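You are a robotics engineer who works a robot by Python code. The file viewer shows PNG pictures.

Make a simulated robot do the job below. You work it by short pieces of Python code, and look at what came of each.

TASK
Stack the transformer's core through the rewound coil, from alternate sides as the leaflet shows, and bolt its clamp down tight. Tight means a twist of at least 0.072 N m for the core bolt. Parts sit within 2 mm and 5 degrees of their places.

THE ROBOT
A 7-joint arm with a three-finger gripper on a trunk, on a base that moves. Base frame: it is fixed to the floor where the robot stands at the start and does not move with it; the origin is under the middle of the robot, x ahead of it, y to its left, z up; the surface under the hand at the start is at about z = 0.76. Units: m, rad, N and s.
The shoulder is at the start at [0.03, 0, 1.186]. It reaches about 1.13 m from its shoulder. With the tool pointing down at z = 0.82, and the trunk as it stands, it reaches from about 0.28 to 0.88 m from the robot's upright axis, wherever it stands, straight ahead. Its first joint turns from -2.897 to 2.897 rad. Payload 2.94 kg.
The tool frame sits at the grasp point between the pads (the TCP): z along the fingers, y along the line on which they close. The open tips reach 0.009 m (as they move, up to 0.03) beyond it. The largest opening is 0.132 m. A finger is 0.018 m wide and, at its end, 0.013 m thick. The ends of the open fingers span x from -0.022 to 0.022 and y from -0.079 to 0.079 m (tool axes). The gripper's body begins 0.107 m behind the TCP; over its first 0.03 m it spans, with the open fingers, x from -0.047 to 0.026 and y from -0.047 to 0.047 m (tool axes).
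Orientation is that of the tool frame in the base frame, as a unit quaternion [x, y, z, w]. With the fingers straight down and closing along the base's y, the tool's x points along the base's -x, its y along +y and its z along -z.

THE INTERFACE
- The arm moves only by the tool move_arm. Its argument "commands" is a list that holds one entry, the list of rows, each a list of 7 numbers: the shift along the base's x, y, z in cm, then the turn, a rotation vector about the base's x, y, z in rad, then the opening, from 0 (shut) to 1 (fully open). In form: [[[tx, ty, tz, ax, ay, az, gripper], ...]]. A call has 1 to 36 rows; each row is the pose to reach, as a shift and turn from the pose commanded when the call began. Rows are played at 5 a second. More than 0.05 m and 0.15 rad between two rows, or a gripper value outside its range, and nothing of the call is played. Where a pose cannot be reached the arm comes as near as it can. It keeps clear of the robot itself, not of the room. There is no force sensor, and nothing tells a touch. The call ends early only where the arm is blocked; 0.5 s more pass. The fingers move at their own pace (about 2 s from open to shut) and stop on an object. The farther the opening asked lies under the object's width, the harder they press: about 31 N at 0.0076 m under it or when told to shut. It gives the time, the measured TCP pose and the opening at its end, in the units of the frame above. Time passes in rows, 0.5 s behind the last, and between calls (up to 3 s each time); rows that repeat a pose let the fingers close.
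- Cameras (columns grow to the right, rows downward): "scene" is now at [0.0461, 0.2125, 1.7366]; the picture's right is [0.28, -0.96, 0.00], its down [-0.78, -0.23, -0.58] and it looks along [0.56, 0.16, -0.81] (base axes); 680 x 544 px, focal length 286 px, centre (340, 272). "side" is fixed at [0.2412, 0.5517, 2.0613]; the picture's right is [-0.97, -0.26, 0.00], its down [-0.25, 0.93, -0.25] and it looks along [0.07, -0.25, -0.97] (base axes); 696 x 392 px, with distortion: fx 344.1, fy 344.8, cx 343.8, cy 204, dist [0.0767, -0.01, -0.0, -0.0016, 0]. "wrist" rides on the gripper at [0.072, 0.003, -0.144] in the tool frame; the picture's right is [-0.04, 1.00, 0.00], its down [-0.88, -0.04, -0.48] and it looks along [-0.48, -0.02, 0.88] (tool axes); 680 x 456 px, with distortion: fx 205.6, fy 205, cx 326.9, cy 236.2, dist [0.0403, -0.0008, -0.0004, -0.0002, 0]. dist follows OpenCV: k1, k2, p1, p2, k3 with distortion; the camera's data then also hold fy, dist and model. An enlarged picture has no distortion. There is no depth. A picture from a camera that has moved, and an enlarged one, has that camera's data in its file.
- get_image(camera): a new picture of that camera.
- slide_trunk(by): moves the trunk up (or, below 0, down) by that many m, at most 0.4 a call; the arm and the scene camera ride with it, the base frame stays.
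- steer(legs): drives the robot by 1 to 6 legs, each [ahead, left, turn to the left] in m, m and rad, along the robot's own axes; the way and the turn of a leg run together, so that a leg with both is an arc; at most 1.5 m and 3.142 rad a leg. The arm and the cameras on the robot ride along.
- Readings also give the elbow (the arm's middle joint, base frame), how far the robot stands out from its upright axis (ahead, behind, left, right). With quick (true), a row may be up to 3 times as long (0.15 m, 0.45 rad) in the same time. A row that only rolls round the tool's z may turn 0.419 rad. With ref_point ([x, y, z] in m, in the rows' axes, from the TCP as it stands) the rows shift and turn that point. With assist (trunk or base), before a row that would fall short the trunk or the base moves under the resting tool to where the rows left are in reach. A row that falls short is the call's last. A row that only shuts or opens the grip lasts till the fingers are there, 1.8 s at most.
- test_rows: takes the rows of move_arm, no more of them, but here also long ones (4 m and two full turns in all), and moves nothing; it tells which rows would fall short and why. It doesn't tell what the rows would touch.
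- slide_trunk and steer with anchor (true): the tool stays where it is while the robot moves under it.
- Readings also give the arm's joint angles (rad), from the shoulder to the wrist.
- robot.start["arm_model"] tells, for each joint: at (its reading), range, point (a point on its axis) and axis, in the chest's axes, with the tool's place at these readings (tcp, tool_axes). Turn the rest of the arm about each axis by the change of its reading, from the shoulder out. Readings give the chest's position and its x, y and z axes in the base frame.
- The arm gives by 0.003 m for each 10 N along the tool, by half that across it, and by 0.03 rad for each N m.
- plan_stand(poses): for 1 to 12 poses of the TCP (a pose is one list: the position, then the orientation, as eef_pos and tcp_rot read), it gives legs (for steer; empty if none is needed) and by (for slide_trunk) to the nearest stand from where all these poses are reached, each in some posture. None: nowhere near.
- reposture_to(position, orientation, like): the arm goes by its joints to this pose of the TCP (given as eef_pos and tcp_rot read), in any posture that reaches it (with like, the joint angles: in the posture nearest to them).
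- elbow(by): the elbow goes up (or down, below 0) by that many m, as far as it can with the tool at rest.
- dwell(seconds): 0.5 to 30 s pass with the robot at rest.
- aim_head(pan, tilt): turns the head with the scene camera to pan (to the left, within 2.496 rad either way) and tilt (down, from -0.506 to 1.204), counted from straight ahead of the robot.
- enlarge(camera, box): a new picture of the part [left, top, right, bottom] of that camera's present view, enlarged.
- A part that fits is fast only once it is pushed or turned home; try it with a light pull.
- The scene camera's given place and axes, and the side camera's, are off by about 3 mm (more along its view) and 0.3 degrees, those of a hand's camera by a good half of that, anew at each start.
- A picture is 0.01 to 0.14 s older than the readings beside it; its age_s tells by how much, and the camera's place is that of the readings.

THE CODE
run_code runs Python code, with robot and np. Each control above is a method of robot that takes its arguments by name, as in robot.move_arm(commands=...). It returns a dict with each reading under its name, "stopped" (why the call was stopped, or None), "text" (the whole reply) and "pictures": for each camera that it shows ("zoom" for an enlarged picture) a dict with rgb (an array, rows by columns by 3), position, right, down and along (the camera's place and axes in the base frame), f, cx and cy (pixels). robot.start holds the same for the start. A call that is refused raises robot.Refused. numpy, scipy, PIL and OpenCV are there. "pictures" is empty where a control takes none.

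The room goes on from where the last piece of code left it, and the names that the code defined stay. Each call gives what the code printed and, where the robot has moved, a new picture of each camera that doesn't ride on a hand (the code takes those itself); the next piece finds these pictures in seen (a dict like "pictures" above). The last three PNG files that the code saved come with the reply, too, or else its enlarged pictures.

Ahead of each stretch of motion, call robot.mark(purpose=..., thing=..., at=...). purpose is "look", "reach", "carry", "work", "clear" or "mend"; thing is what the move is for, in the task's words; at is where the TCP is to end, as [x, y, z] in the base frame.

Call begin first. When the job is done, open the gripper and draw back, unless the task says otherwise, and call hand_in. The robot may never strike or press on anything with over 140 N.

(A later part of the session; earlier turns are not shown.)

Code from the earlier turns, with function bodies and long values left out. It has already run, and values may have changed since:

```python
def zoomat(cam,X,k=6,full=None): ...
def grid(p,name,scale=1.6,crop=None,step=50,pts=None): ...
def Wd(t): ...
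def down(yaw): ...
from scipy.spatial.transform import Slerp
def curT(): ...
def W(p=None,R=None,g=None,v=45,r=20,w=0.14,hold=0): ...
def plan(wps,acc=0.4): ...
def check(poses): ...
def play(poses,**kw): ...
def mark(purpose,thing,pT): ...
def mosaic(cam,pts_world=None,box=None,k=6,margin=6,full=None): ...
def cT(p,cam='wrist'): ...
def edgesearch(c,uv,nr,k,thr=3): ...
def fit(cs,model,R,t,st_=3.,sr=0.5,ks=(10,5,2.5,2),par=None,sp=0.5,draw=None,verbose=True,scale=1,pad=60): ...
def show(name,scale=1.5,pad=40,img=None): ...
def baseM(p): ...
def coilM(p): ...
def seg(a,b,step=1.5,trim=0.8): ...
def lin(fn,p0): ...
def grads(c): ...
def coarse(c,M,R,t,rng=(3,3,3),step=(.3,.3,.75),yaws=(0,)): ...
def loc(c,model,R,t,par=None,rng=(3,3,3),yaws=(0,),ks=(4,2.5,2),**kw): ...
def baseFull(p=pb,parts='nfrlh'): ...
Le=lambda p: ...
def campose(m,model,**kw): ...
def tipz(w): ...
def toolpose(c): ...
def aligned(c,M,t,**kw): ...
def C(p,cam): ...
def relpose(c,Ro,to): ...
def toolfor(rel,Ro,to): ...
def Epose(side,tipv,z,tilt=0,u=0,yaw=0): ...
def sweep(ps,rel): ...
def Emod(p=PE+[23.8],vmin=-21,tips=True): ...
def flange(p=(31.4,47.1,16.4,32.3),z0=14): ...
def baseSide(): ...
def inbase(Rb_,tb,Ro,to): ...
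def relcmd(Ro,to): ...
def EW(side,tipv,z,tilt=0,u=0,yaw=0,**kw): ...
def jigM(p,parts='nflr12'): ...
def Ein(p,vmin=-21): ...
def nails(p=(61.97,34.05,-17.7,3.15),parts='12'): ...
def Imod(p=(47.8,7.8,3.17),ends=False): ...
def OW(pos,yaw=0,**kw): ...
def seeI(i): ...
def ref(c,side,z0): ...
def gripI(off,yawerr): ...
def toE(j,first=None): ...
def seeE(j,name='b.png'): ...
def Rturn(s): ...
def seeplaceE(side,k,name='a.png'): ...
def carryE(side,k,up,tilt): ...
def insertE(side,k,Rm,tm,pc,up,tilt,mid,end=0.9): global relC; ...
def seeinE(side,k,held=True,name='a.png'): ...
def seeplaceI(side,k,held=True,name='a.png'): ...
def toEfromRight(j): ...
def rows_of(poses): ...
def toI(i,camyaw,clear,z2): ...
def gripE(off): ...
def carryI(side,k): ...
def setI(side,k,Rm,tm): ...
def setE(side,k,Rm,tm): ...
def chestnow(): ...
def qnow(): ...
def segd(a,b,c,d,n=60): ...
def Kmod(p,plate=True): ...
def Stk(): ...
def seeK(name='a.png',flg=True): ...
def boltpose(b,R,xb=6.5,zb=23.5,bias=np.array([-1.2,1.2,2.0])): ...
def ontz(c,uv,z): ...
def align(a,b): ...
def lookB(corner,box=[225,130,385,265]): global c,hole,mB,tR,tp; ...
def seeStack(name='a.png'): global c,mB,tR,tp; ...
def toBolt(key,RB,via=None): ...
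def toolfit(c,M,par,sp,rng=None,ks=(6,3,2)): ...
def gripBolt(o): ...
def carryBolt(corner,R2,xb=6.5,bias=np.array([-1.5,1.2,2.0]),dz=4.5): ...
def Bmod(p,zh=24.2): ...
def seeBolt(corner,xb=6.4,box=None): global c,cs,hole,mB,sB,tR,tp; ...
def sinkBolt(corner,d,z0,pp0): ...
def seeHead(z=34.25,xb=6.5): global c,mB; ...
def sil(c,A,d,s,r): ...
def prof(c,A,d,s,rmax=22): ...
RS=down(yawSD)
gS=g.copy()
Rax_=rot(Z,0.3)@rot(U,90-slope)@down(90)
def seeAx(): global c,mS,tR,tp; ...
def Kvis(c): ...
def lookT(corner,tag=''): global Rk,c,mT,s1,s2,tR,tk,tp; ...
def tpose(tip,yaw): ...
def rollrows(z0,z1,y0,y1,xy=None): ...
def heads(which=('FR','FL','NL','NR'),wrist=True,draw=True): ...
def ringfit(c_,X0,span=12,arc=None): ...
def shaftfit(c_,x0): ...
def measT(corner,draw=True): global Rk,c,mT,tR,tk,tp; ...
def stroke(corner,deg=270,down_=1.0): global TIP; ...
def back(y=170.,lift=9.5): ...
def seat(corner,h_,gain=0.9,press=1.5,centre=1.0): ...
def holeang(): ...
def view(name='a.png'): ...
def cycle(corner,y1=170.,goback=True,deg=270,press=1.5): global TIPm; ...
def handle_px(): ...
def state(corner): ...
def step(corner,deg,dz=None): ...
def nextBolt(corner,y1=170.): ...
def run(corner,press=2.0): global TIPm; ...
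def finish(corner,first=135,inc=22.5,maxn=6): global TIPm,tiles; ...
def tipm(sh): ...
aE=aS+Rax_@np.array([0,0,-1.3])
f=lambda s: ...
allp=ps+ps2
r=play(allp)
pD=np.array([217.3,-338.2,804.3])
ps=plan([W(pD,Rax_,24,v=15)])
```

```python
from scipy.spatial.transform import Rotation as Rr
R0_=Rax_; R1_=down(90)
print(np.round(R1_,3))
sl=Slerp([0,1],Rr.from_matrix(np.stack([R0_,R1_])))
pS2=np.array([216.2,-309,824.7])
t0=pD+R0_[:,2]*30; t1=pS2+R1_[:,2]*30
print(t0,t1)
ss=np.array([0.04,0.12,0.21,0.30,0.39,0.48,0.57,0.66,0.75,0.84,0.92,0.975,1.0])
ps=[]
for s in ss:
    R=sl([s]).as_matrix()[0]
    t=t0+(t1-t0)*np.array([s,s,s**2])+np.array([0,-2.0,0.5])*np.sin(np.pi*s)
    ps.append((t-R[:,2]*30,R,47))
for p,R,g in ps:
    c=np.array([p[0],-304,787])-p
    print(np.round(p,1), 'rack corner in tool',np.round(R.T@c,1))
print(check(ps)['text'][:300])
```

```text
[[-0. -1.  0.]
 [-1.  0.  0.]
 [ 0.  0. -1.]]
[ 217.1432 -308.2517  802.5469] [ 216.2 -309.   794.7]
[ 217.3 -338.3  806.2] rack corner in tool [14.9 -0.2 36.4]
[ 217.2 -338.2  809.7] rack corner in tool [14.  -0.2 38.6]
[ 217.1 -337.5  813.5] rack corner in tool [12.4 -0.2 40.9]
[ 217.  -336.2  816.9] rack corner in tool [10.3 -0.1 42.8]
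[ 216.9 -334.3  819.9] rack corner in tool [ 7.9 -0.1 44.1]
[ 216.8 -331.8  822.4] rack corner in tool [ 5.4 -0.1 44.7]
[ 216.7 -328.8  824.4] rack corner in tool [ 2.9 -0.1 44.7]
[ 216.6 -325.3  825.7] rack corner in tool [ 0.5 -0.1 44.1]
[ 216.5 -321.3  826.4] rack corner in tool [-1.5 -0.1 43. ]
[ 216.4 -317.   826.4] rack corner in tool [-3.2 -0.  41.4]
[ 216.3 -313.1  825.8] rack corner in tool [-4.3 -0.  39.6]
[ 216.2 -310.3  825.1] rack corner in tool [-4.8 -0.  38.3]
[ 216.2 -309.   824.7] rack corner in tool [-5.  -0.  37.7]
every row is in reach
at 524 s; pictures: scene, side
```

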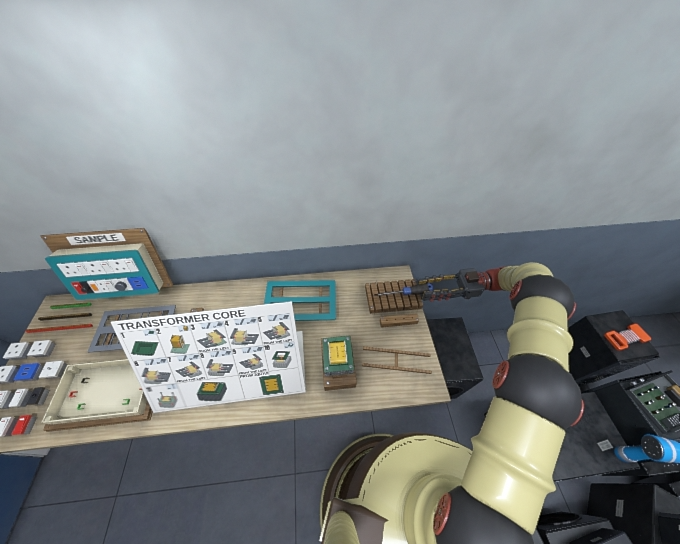

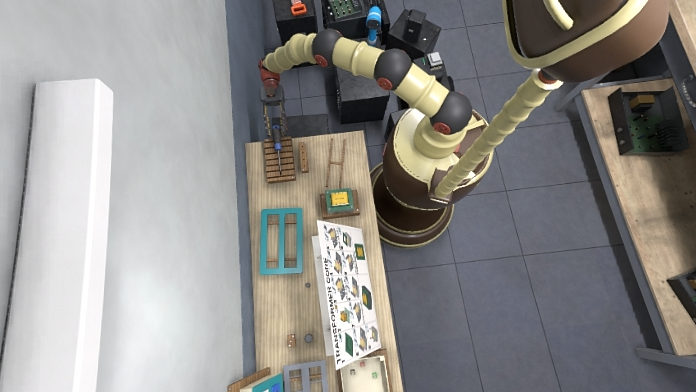

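```python
ps=[(p,R,46) for p,R,g in ps]
mark('reach','screwdriver',pS2)
play(ps)
p=mosaic('wrist',box=(200,0,480,230))
grid(p,'a.png',1)
```

```text
t=527.3 cmd [ 216.2 -309.   824.7] err [-0.7  1.4  1. ] rot [ 0.06 -0.1  -0.2 ] w=46.5/46.0 q=[-0.15  0.43  0.53  1.46  0.    0.71 -1.81] stop=None
at 527 s; pictures: scene, side, a.png
```

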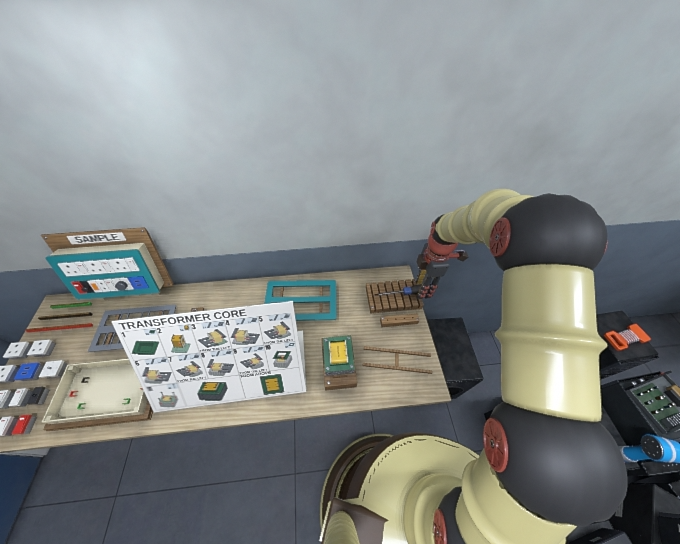

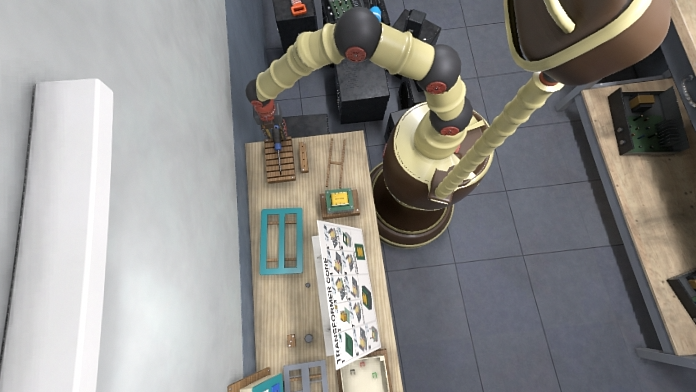

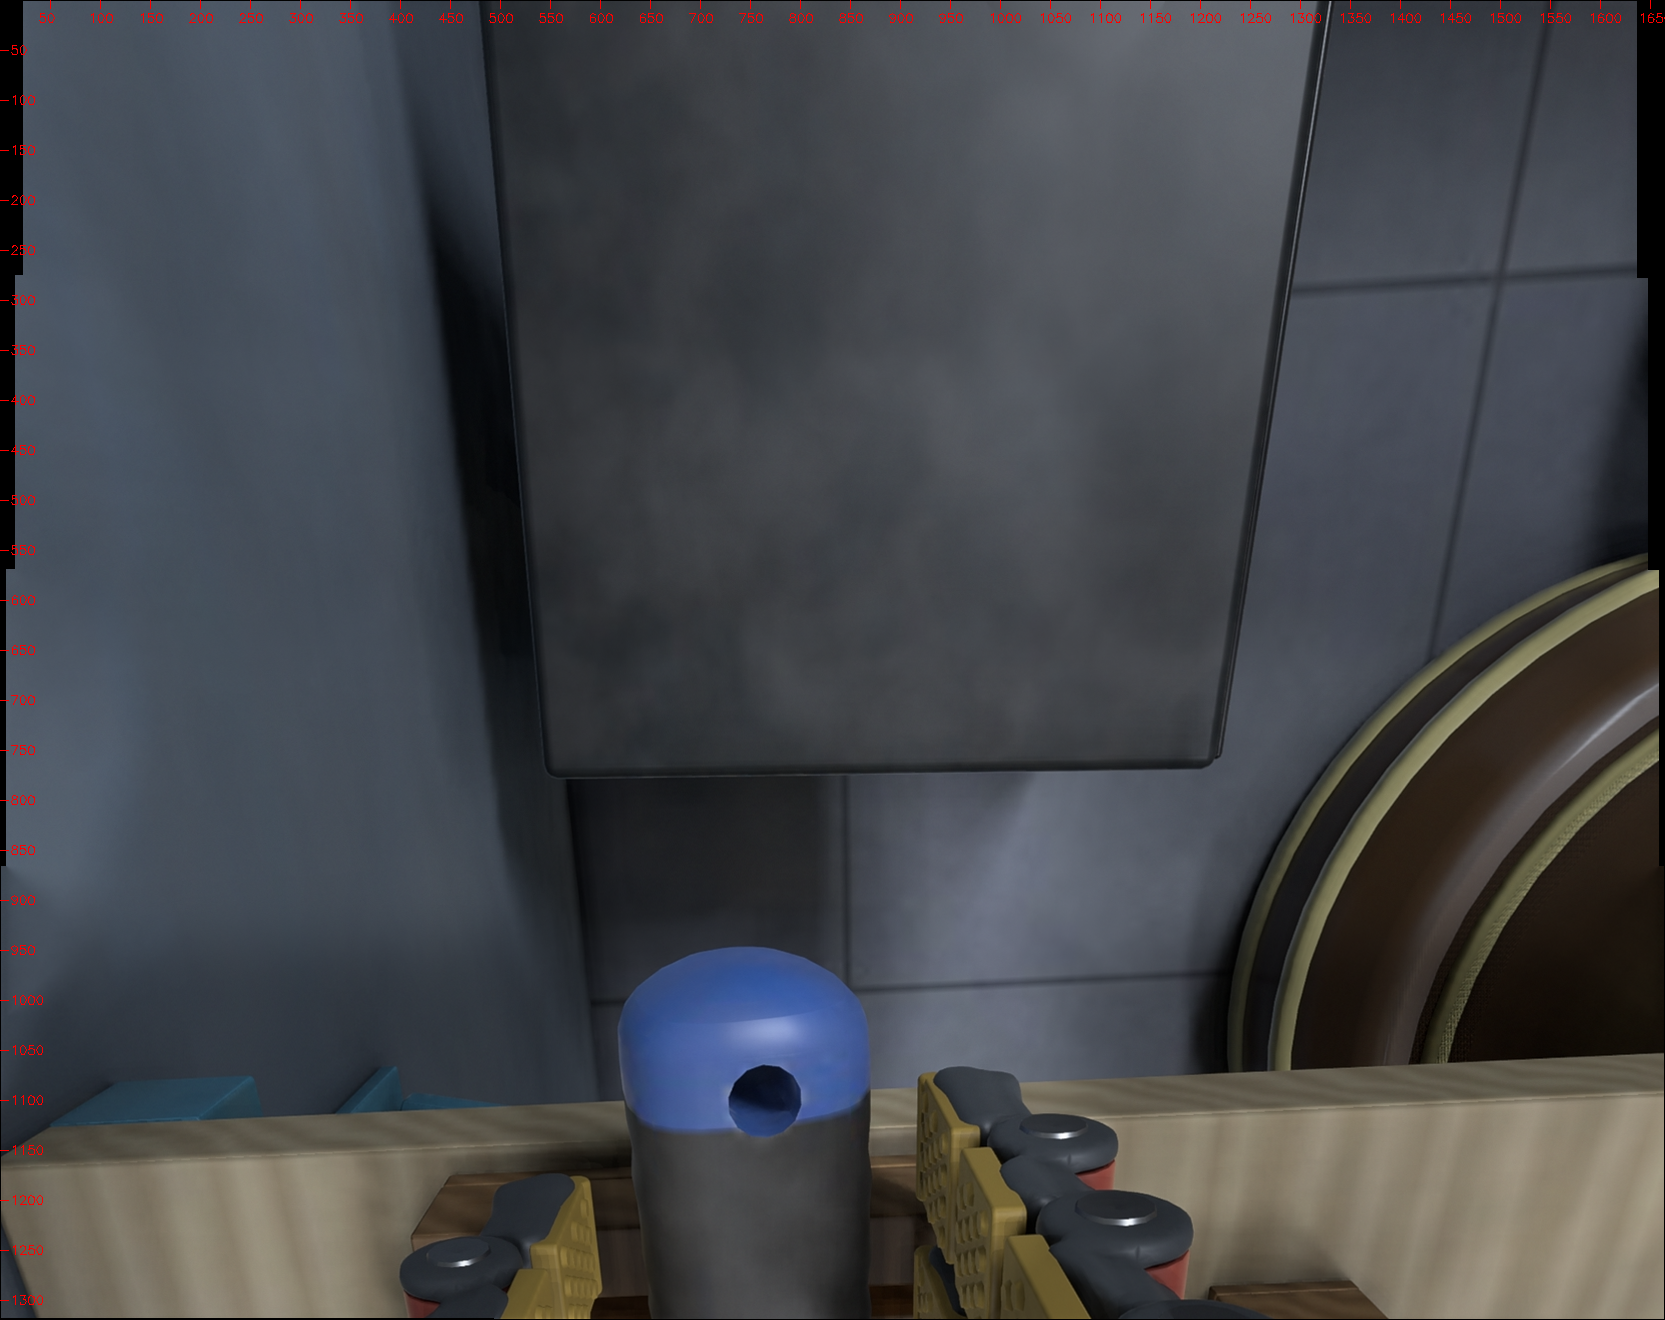

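```python
mark('reach','screwdriver',pS2)
play([(pS2,R1_,25)])
gEnd=gS+np.array([0,0,0.8])
wps=[W(pS2+[0,0,30],R1_,25,v=25,r=15),
     W(np.array([165,-190,858.]),down(48),25,v=45,r=40),
     W(gS+[0,0,42],RS,25,v=45,r=15),
     W(gS+[0,0,6],RS,25,v=20)]
ps=plan(wps)
for p,R,g in ps:
    tip=p+R@np.array([-167,0,26]); butt=p+R@np.array([38,0,20])
    print(np.round(p,1),np.round(tip),np.round(butt))
print(check(ps)['text'][:300])
p=mosaic('wrist',box=(200,120,480,340))
grid(p,'a.png',0.7)
```

```text
t=528.4 cmd [ 216.2 -309.   824.7] err [-3.   0.9  2.4] rot [ 0.06 -0.1  -0.2 ] w=33.4/25.0 q=[-0.15  0.43  0.53  1.47  0.    0.71 -1.81] stop=None
[ 216.2 -309.   833.3] [ 216. -142.  807.] [ 216. -347.  813.]
[ 213.9 -303.7  853.1] [ 219. -137.  827.] [ 213. -342.  833.]
[ 206.1 -285.5  855.4] [ 230. -120.  829.] [ 201. -323.  835.]
[ 196.7 -263.7  856. ] [ 243. -103.  830.] [ 186. -300.  836.]
[ 187.4 -241.9  856.6] [254. -89. 831.] [ 172. -277.  837.]
[ 178.  -220.2  857.2] [265. -78. 831.] [ 158. -253.  837.]
[ 169.7 -199.   857. ] [275. -69. 831.] [ 146. -229.  837.]
[ 163.1 -178.9  855.5] [285. -64. 829.] [ 135. -205.  835.]
[ 158.3 -159.8  852.7] [294. -63. 827.] [ 127. -182.  833.]
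[ 154.1 -141.2  849.4] [302. -63. 823.] [ 121. -159.  829.]
[ 150.  -122.5  846.2] [307. -65. 820.] [ 114. -136.  826.]
[ 145.8 -103.8  842.9] [309. -68. 817.] [ 109. -112.  823.]
[142.  -86.7 839.9] [308. -71. 814.] [104. -90. 820.]
[139.7 -76.7 829.7] [307. -73. 804.] [102. -78. 810.]
[139.6 -76.1 810.6] [307. -73. 785.] [102. -77. 791.]
[139.6 -76.1 802. ] [307. -73. 776.] [102. -77. 782.]
every row is in reach
at 528 s; pictures: scene, side, a.png
```

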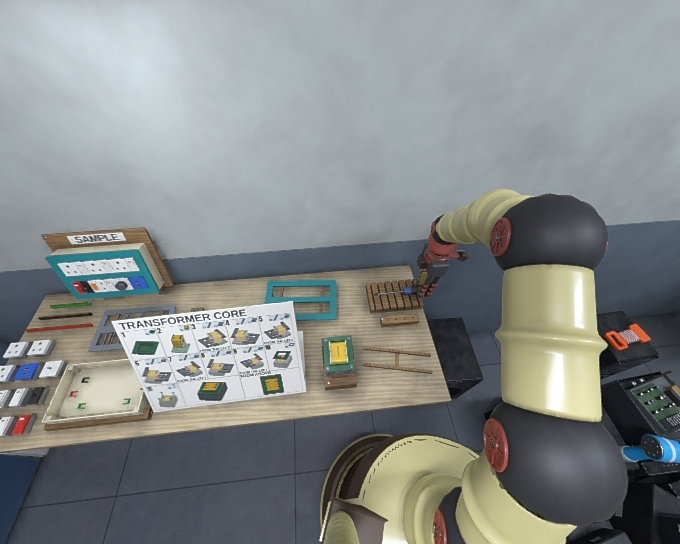

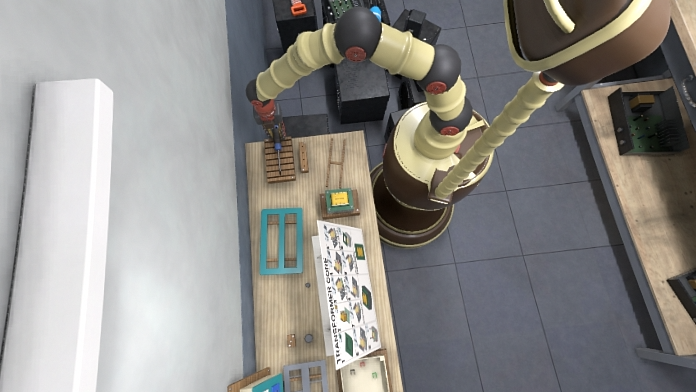

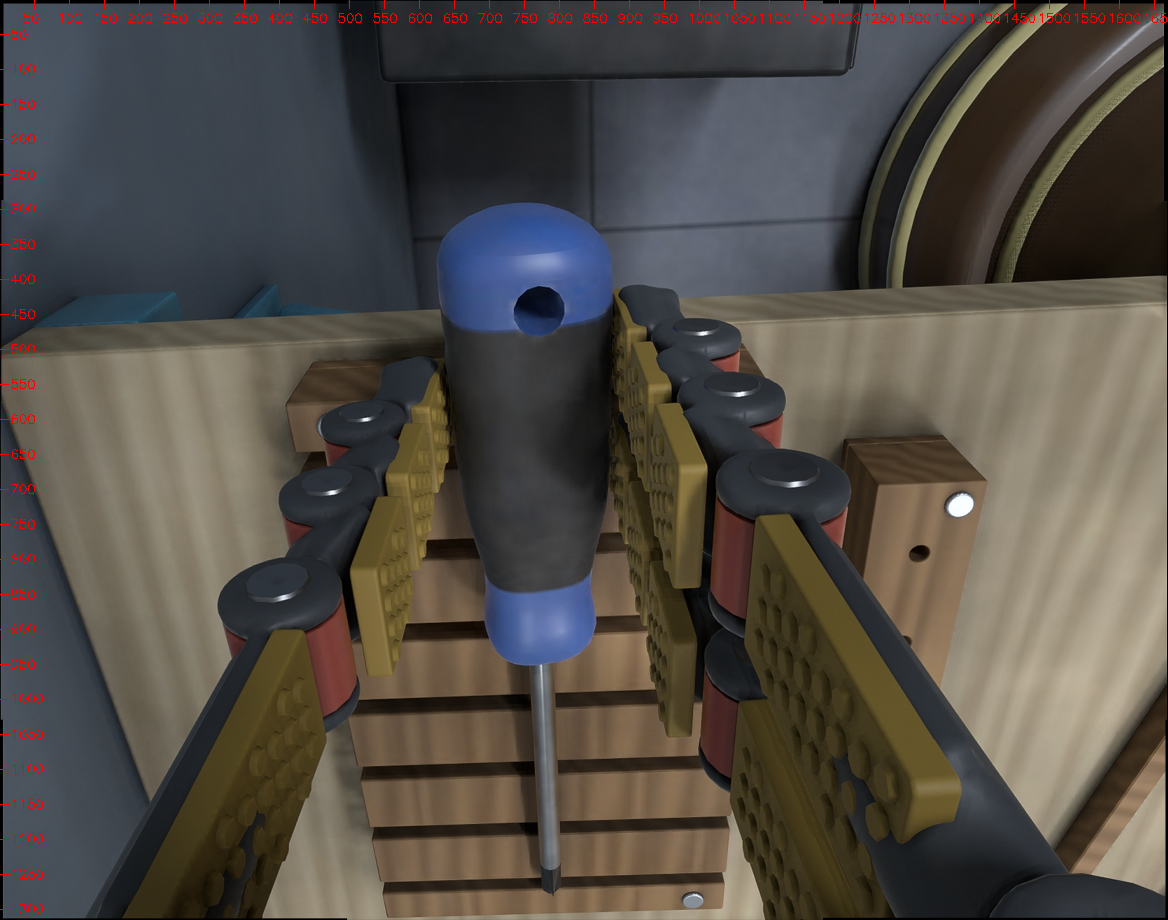

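```python
gEnd=gS+np.array([0,0,1.2])
ps2_=ps+[(gS+np.array([0,0,2.8]),RS,25),(gEnd,RS,25)]
mark('carry','screwdriver',gEnd)
play(ps2_)
p=mosaic('wrist',box=(180,100,500,360))
grid(p,'a.png',0.6)
zoomat('side',Wd([200,-76,770]))
```

```text
t=532.6 cmd [139.6  -76.08 797.21] err [-1.   1.6  1.7] rot [ 0.23 -0.04 -0.17] w=33.4/25.0 q=[-0.56  0.29  0.63  1.66  0.01  0.55  0.15] stop=None
at 533 s; pictures: scene, side, a.png
```

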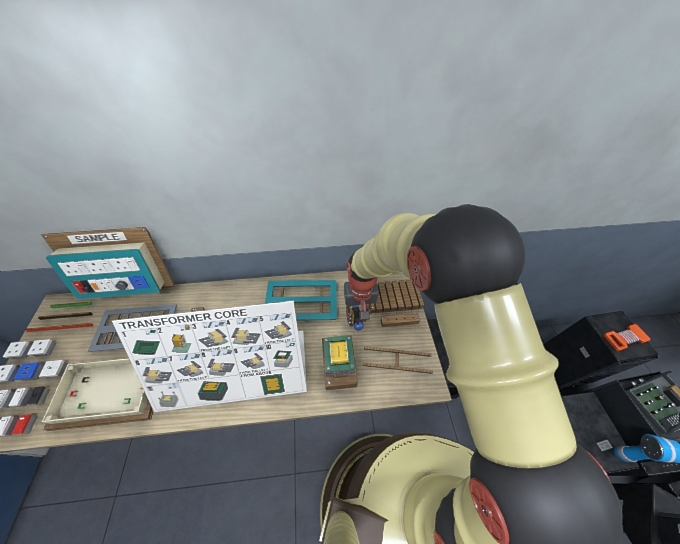

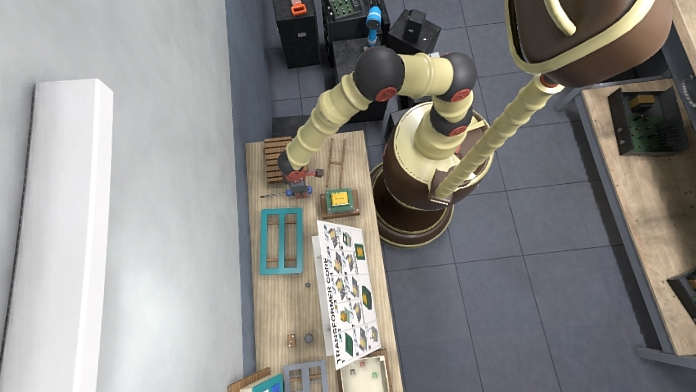

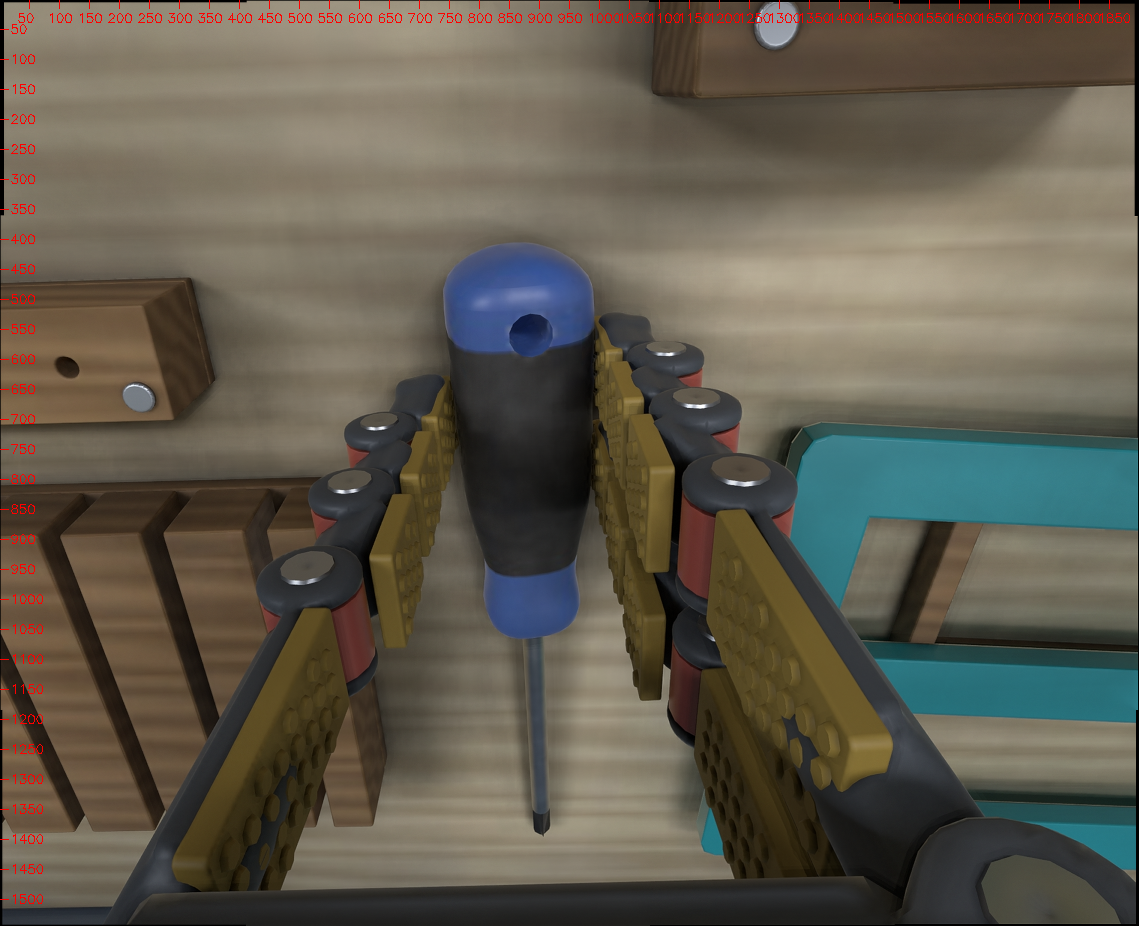

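```python
pUp=np.array([139.6,-90,985.])
mark('clear','screwdriver',pUp)
ps=[(gEnd,RS,50),(gEnd+[0,0,6],RS,50),(gEnd+[0,0,24],RS,50),(gEnd+[0,0,55],RS,56),(gEnd+[0,-3,92],RS,75),(gEnd+[0,-7,130],RS,95),(gEnd+[0,-11,162],RS,112),(gEnd+[0,-13,181],RS,126),(pUp,RS,132)]
print(check(ps)['text'][:100])
play(ps)
p=mosaic('wrist',box=(220,20,520,300))
grid(p,'a.png',0.7)
```

```text
every row is in reach
t=535.3 cmd [139.6 -90.  985. ] err [-0.4  2.2  0.9] rot [-0.13 -0.09  0.07] w=131.5/132.0 q=[-0.54  0.07  0.47  1.7   0.    0.9   0.13] stop=None
at 535 s; pictures: scene, side, a.png
```

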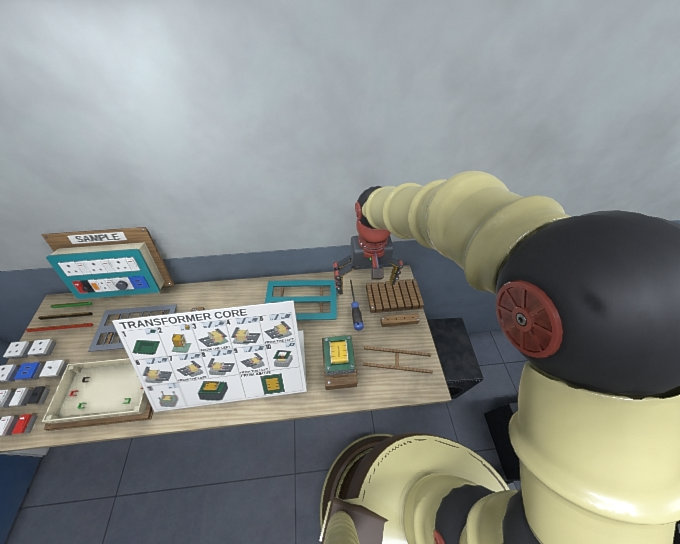

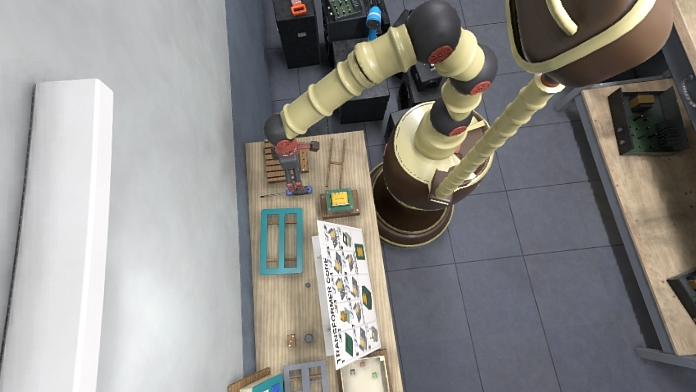

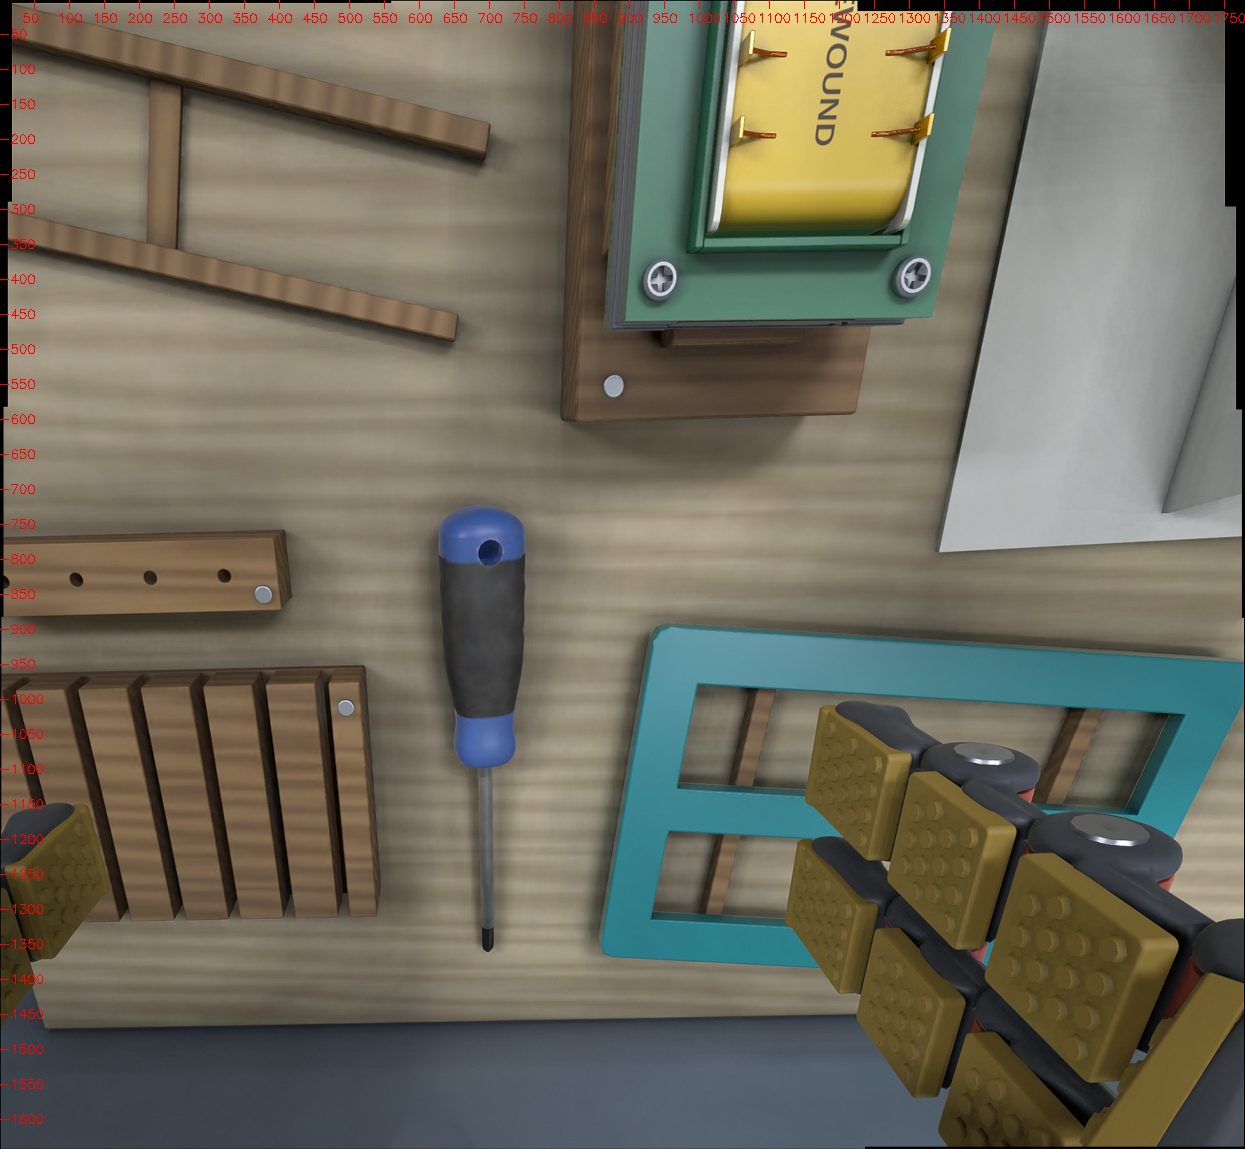

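```python
from PIL import Image
def enl(cam,box):
    r=robot.enlarge(camera=cam,box=box); return r['pictures']['zoom']['rgb']
a=enl('scene',[295,320,385,400]); b=enl('side',[310,178,370,228]); c=enl('scene',[105,295,315,420])
def rs(x,h): 
    im=Image.fromarray(x); return np.array(im.resize((int(im.width*h/im.height),h),Image.LANCZOS))
Image.fromarray(np.hstack([rs(a,700),rs(b,700)])).save('a.png')
Image.fromarray(rs(c,800)).save('b.png')
s0=robot.start['pictures']['scene']['rgb']; s1=robot.get_image(camera='scene')['pictures']['scene']['rgb']
d0=robot.start['pictures']['side']['rgb']; d1=robot.get_image(camera='side')['pictures']['side']['rgb']
Image.fromarray(np.hstack([rs(d0[100:392,220:420],876),rs(d1[100:392,220:420],876)])).save('c.png')
```

```text
at 535 s; pictures: b.png, c.png
```

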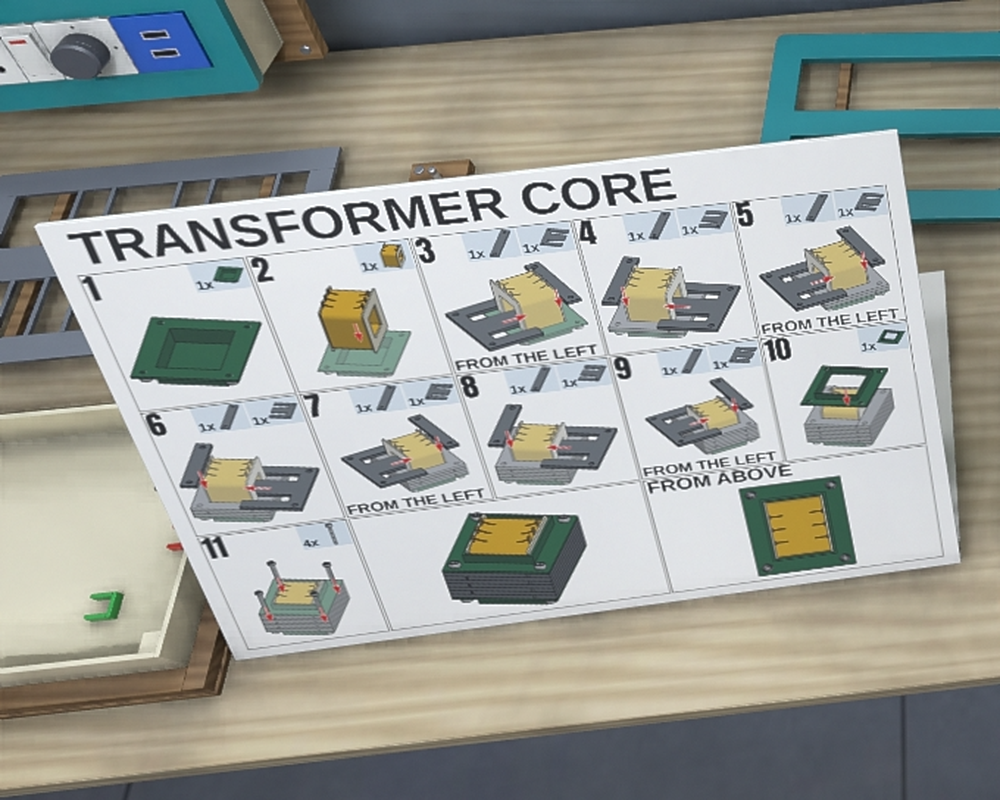

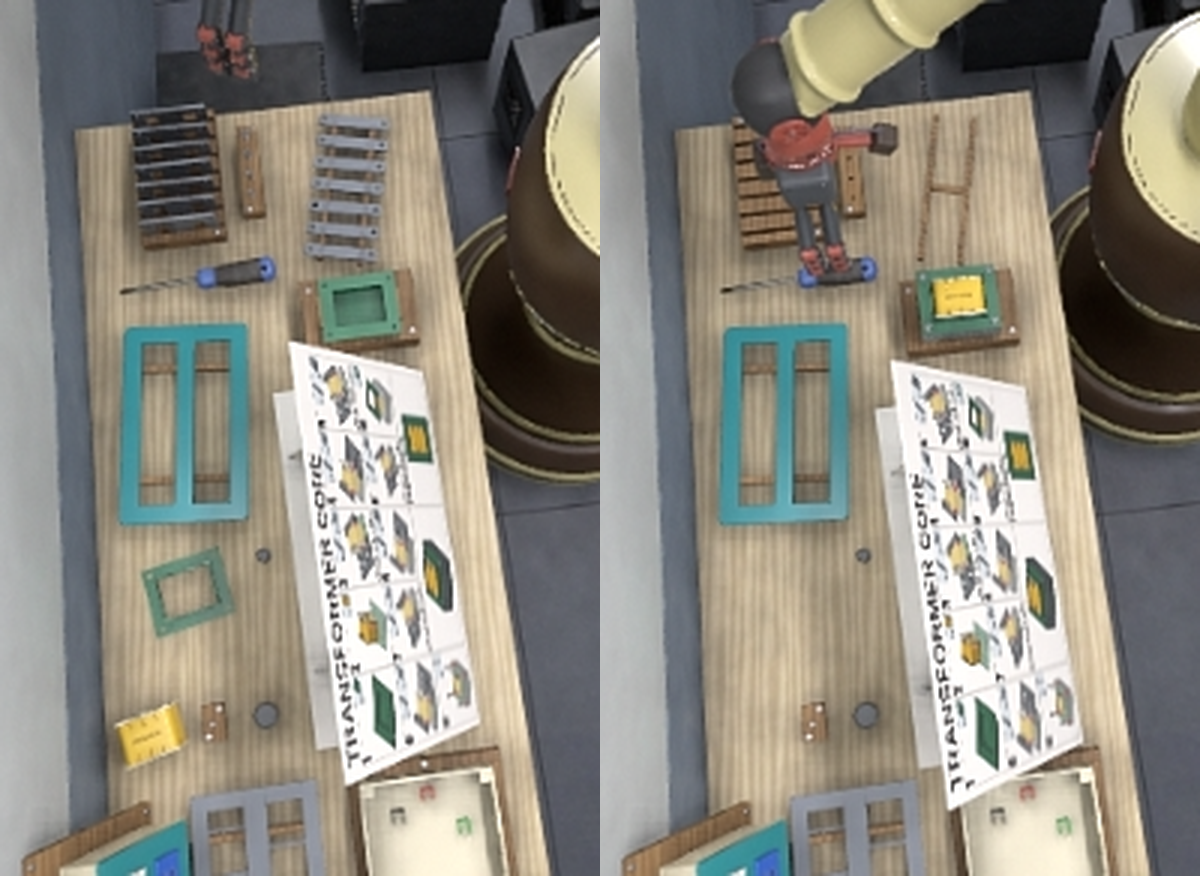

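```python
a=enl('scene',[300,325,380,397]); b=enl('side',[310,178,370,228])
Image.fromarray(np.hstack([rs(a,700),rs(b,700)])).save('final.png')
print(heads(wrist=False))
```

```text
FR [-0.63 -0.28  3.91] [('scene', np.float64(0.03)), ('side', np.float64(0.03))]
FL [-0.49 -0.18  3.96] [('scene', np.float64(0.03)), ('side', np.float64(0.03))]
NL [-0.45 -0.1   3.78] [('scene', np.float64(0.0)), ('side', np.float64(0.0))]
NR [-0.56 -0.17  3.53] [('scene', np.float64(0.03)), ('side', np.float64(0.03))]
{'FR': array([-0.6253, -0.2806,  3.9127]), 'FL': array([-0.4907, -0.1812,  3.9571]), 'NL': array([-0.4465, -0.1031,  3.7783]), 'NR': array([-0.5628, -0.1662,  3.5341])}
at 535 s; pictures: b.png
```

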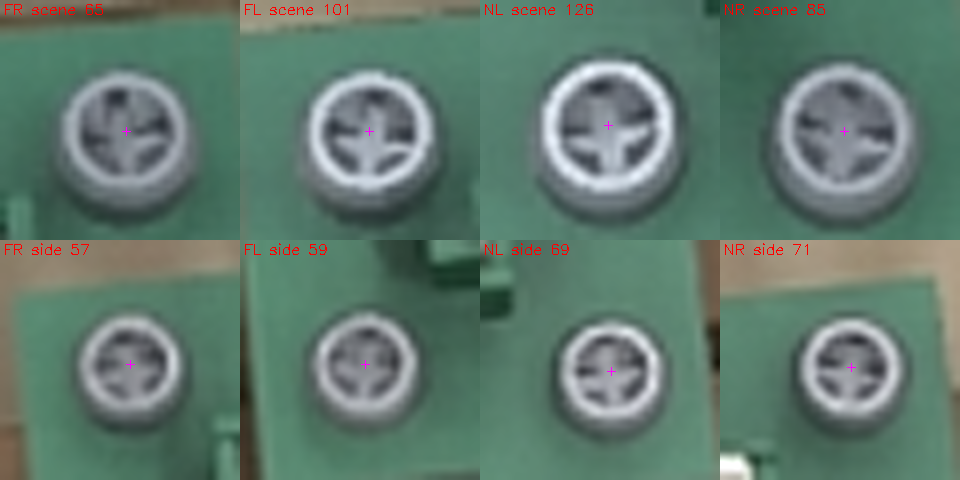

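```python
Image.fromarray(np.hstack([rs(a,700),rs(b,700)])).save('c.png')
```

```text
at 535 s; pictures: none, as the robot has not moved
```

```python
r=robot.enlarge(camera='scene',box=[305,328,375,396])
r=robot.enlarge(camera='side',box=[312,180,368,226])
```

```text
at 535 s; pictures: 1937_zoom.png, 1938_zoom.png
```

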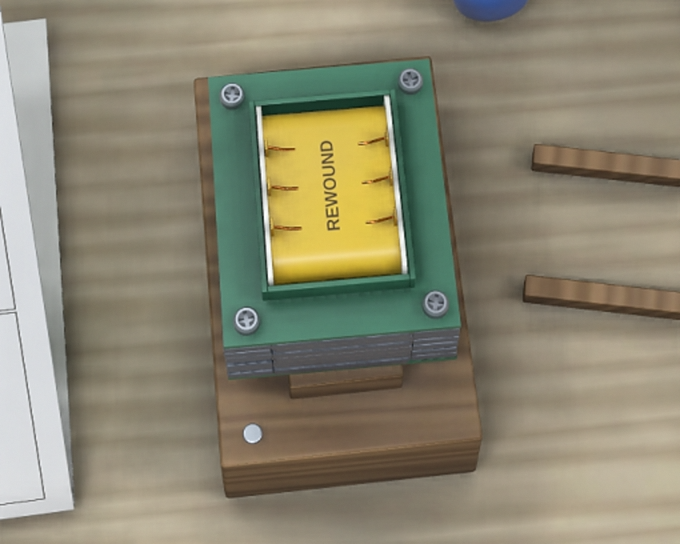

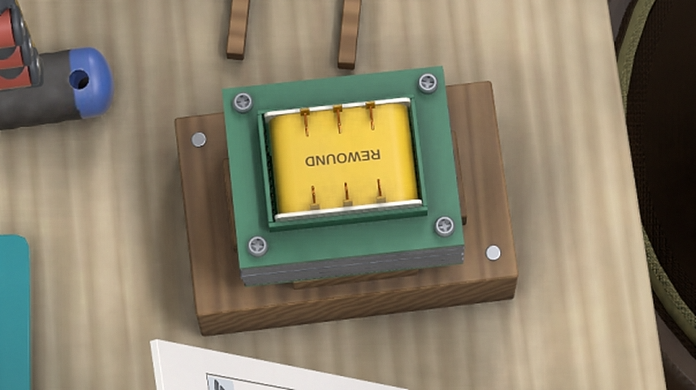

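Request:
hand_in()

```text
Handed in.
```

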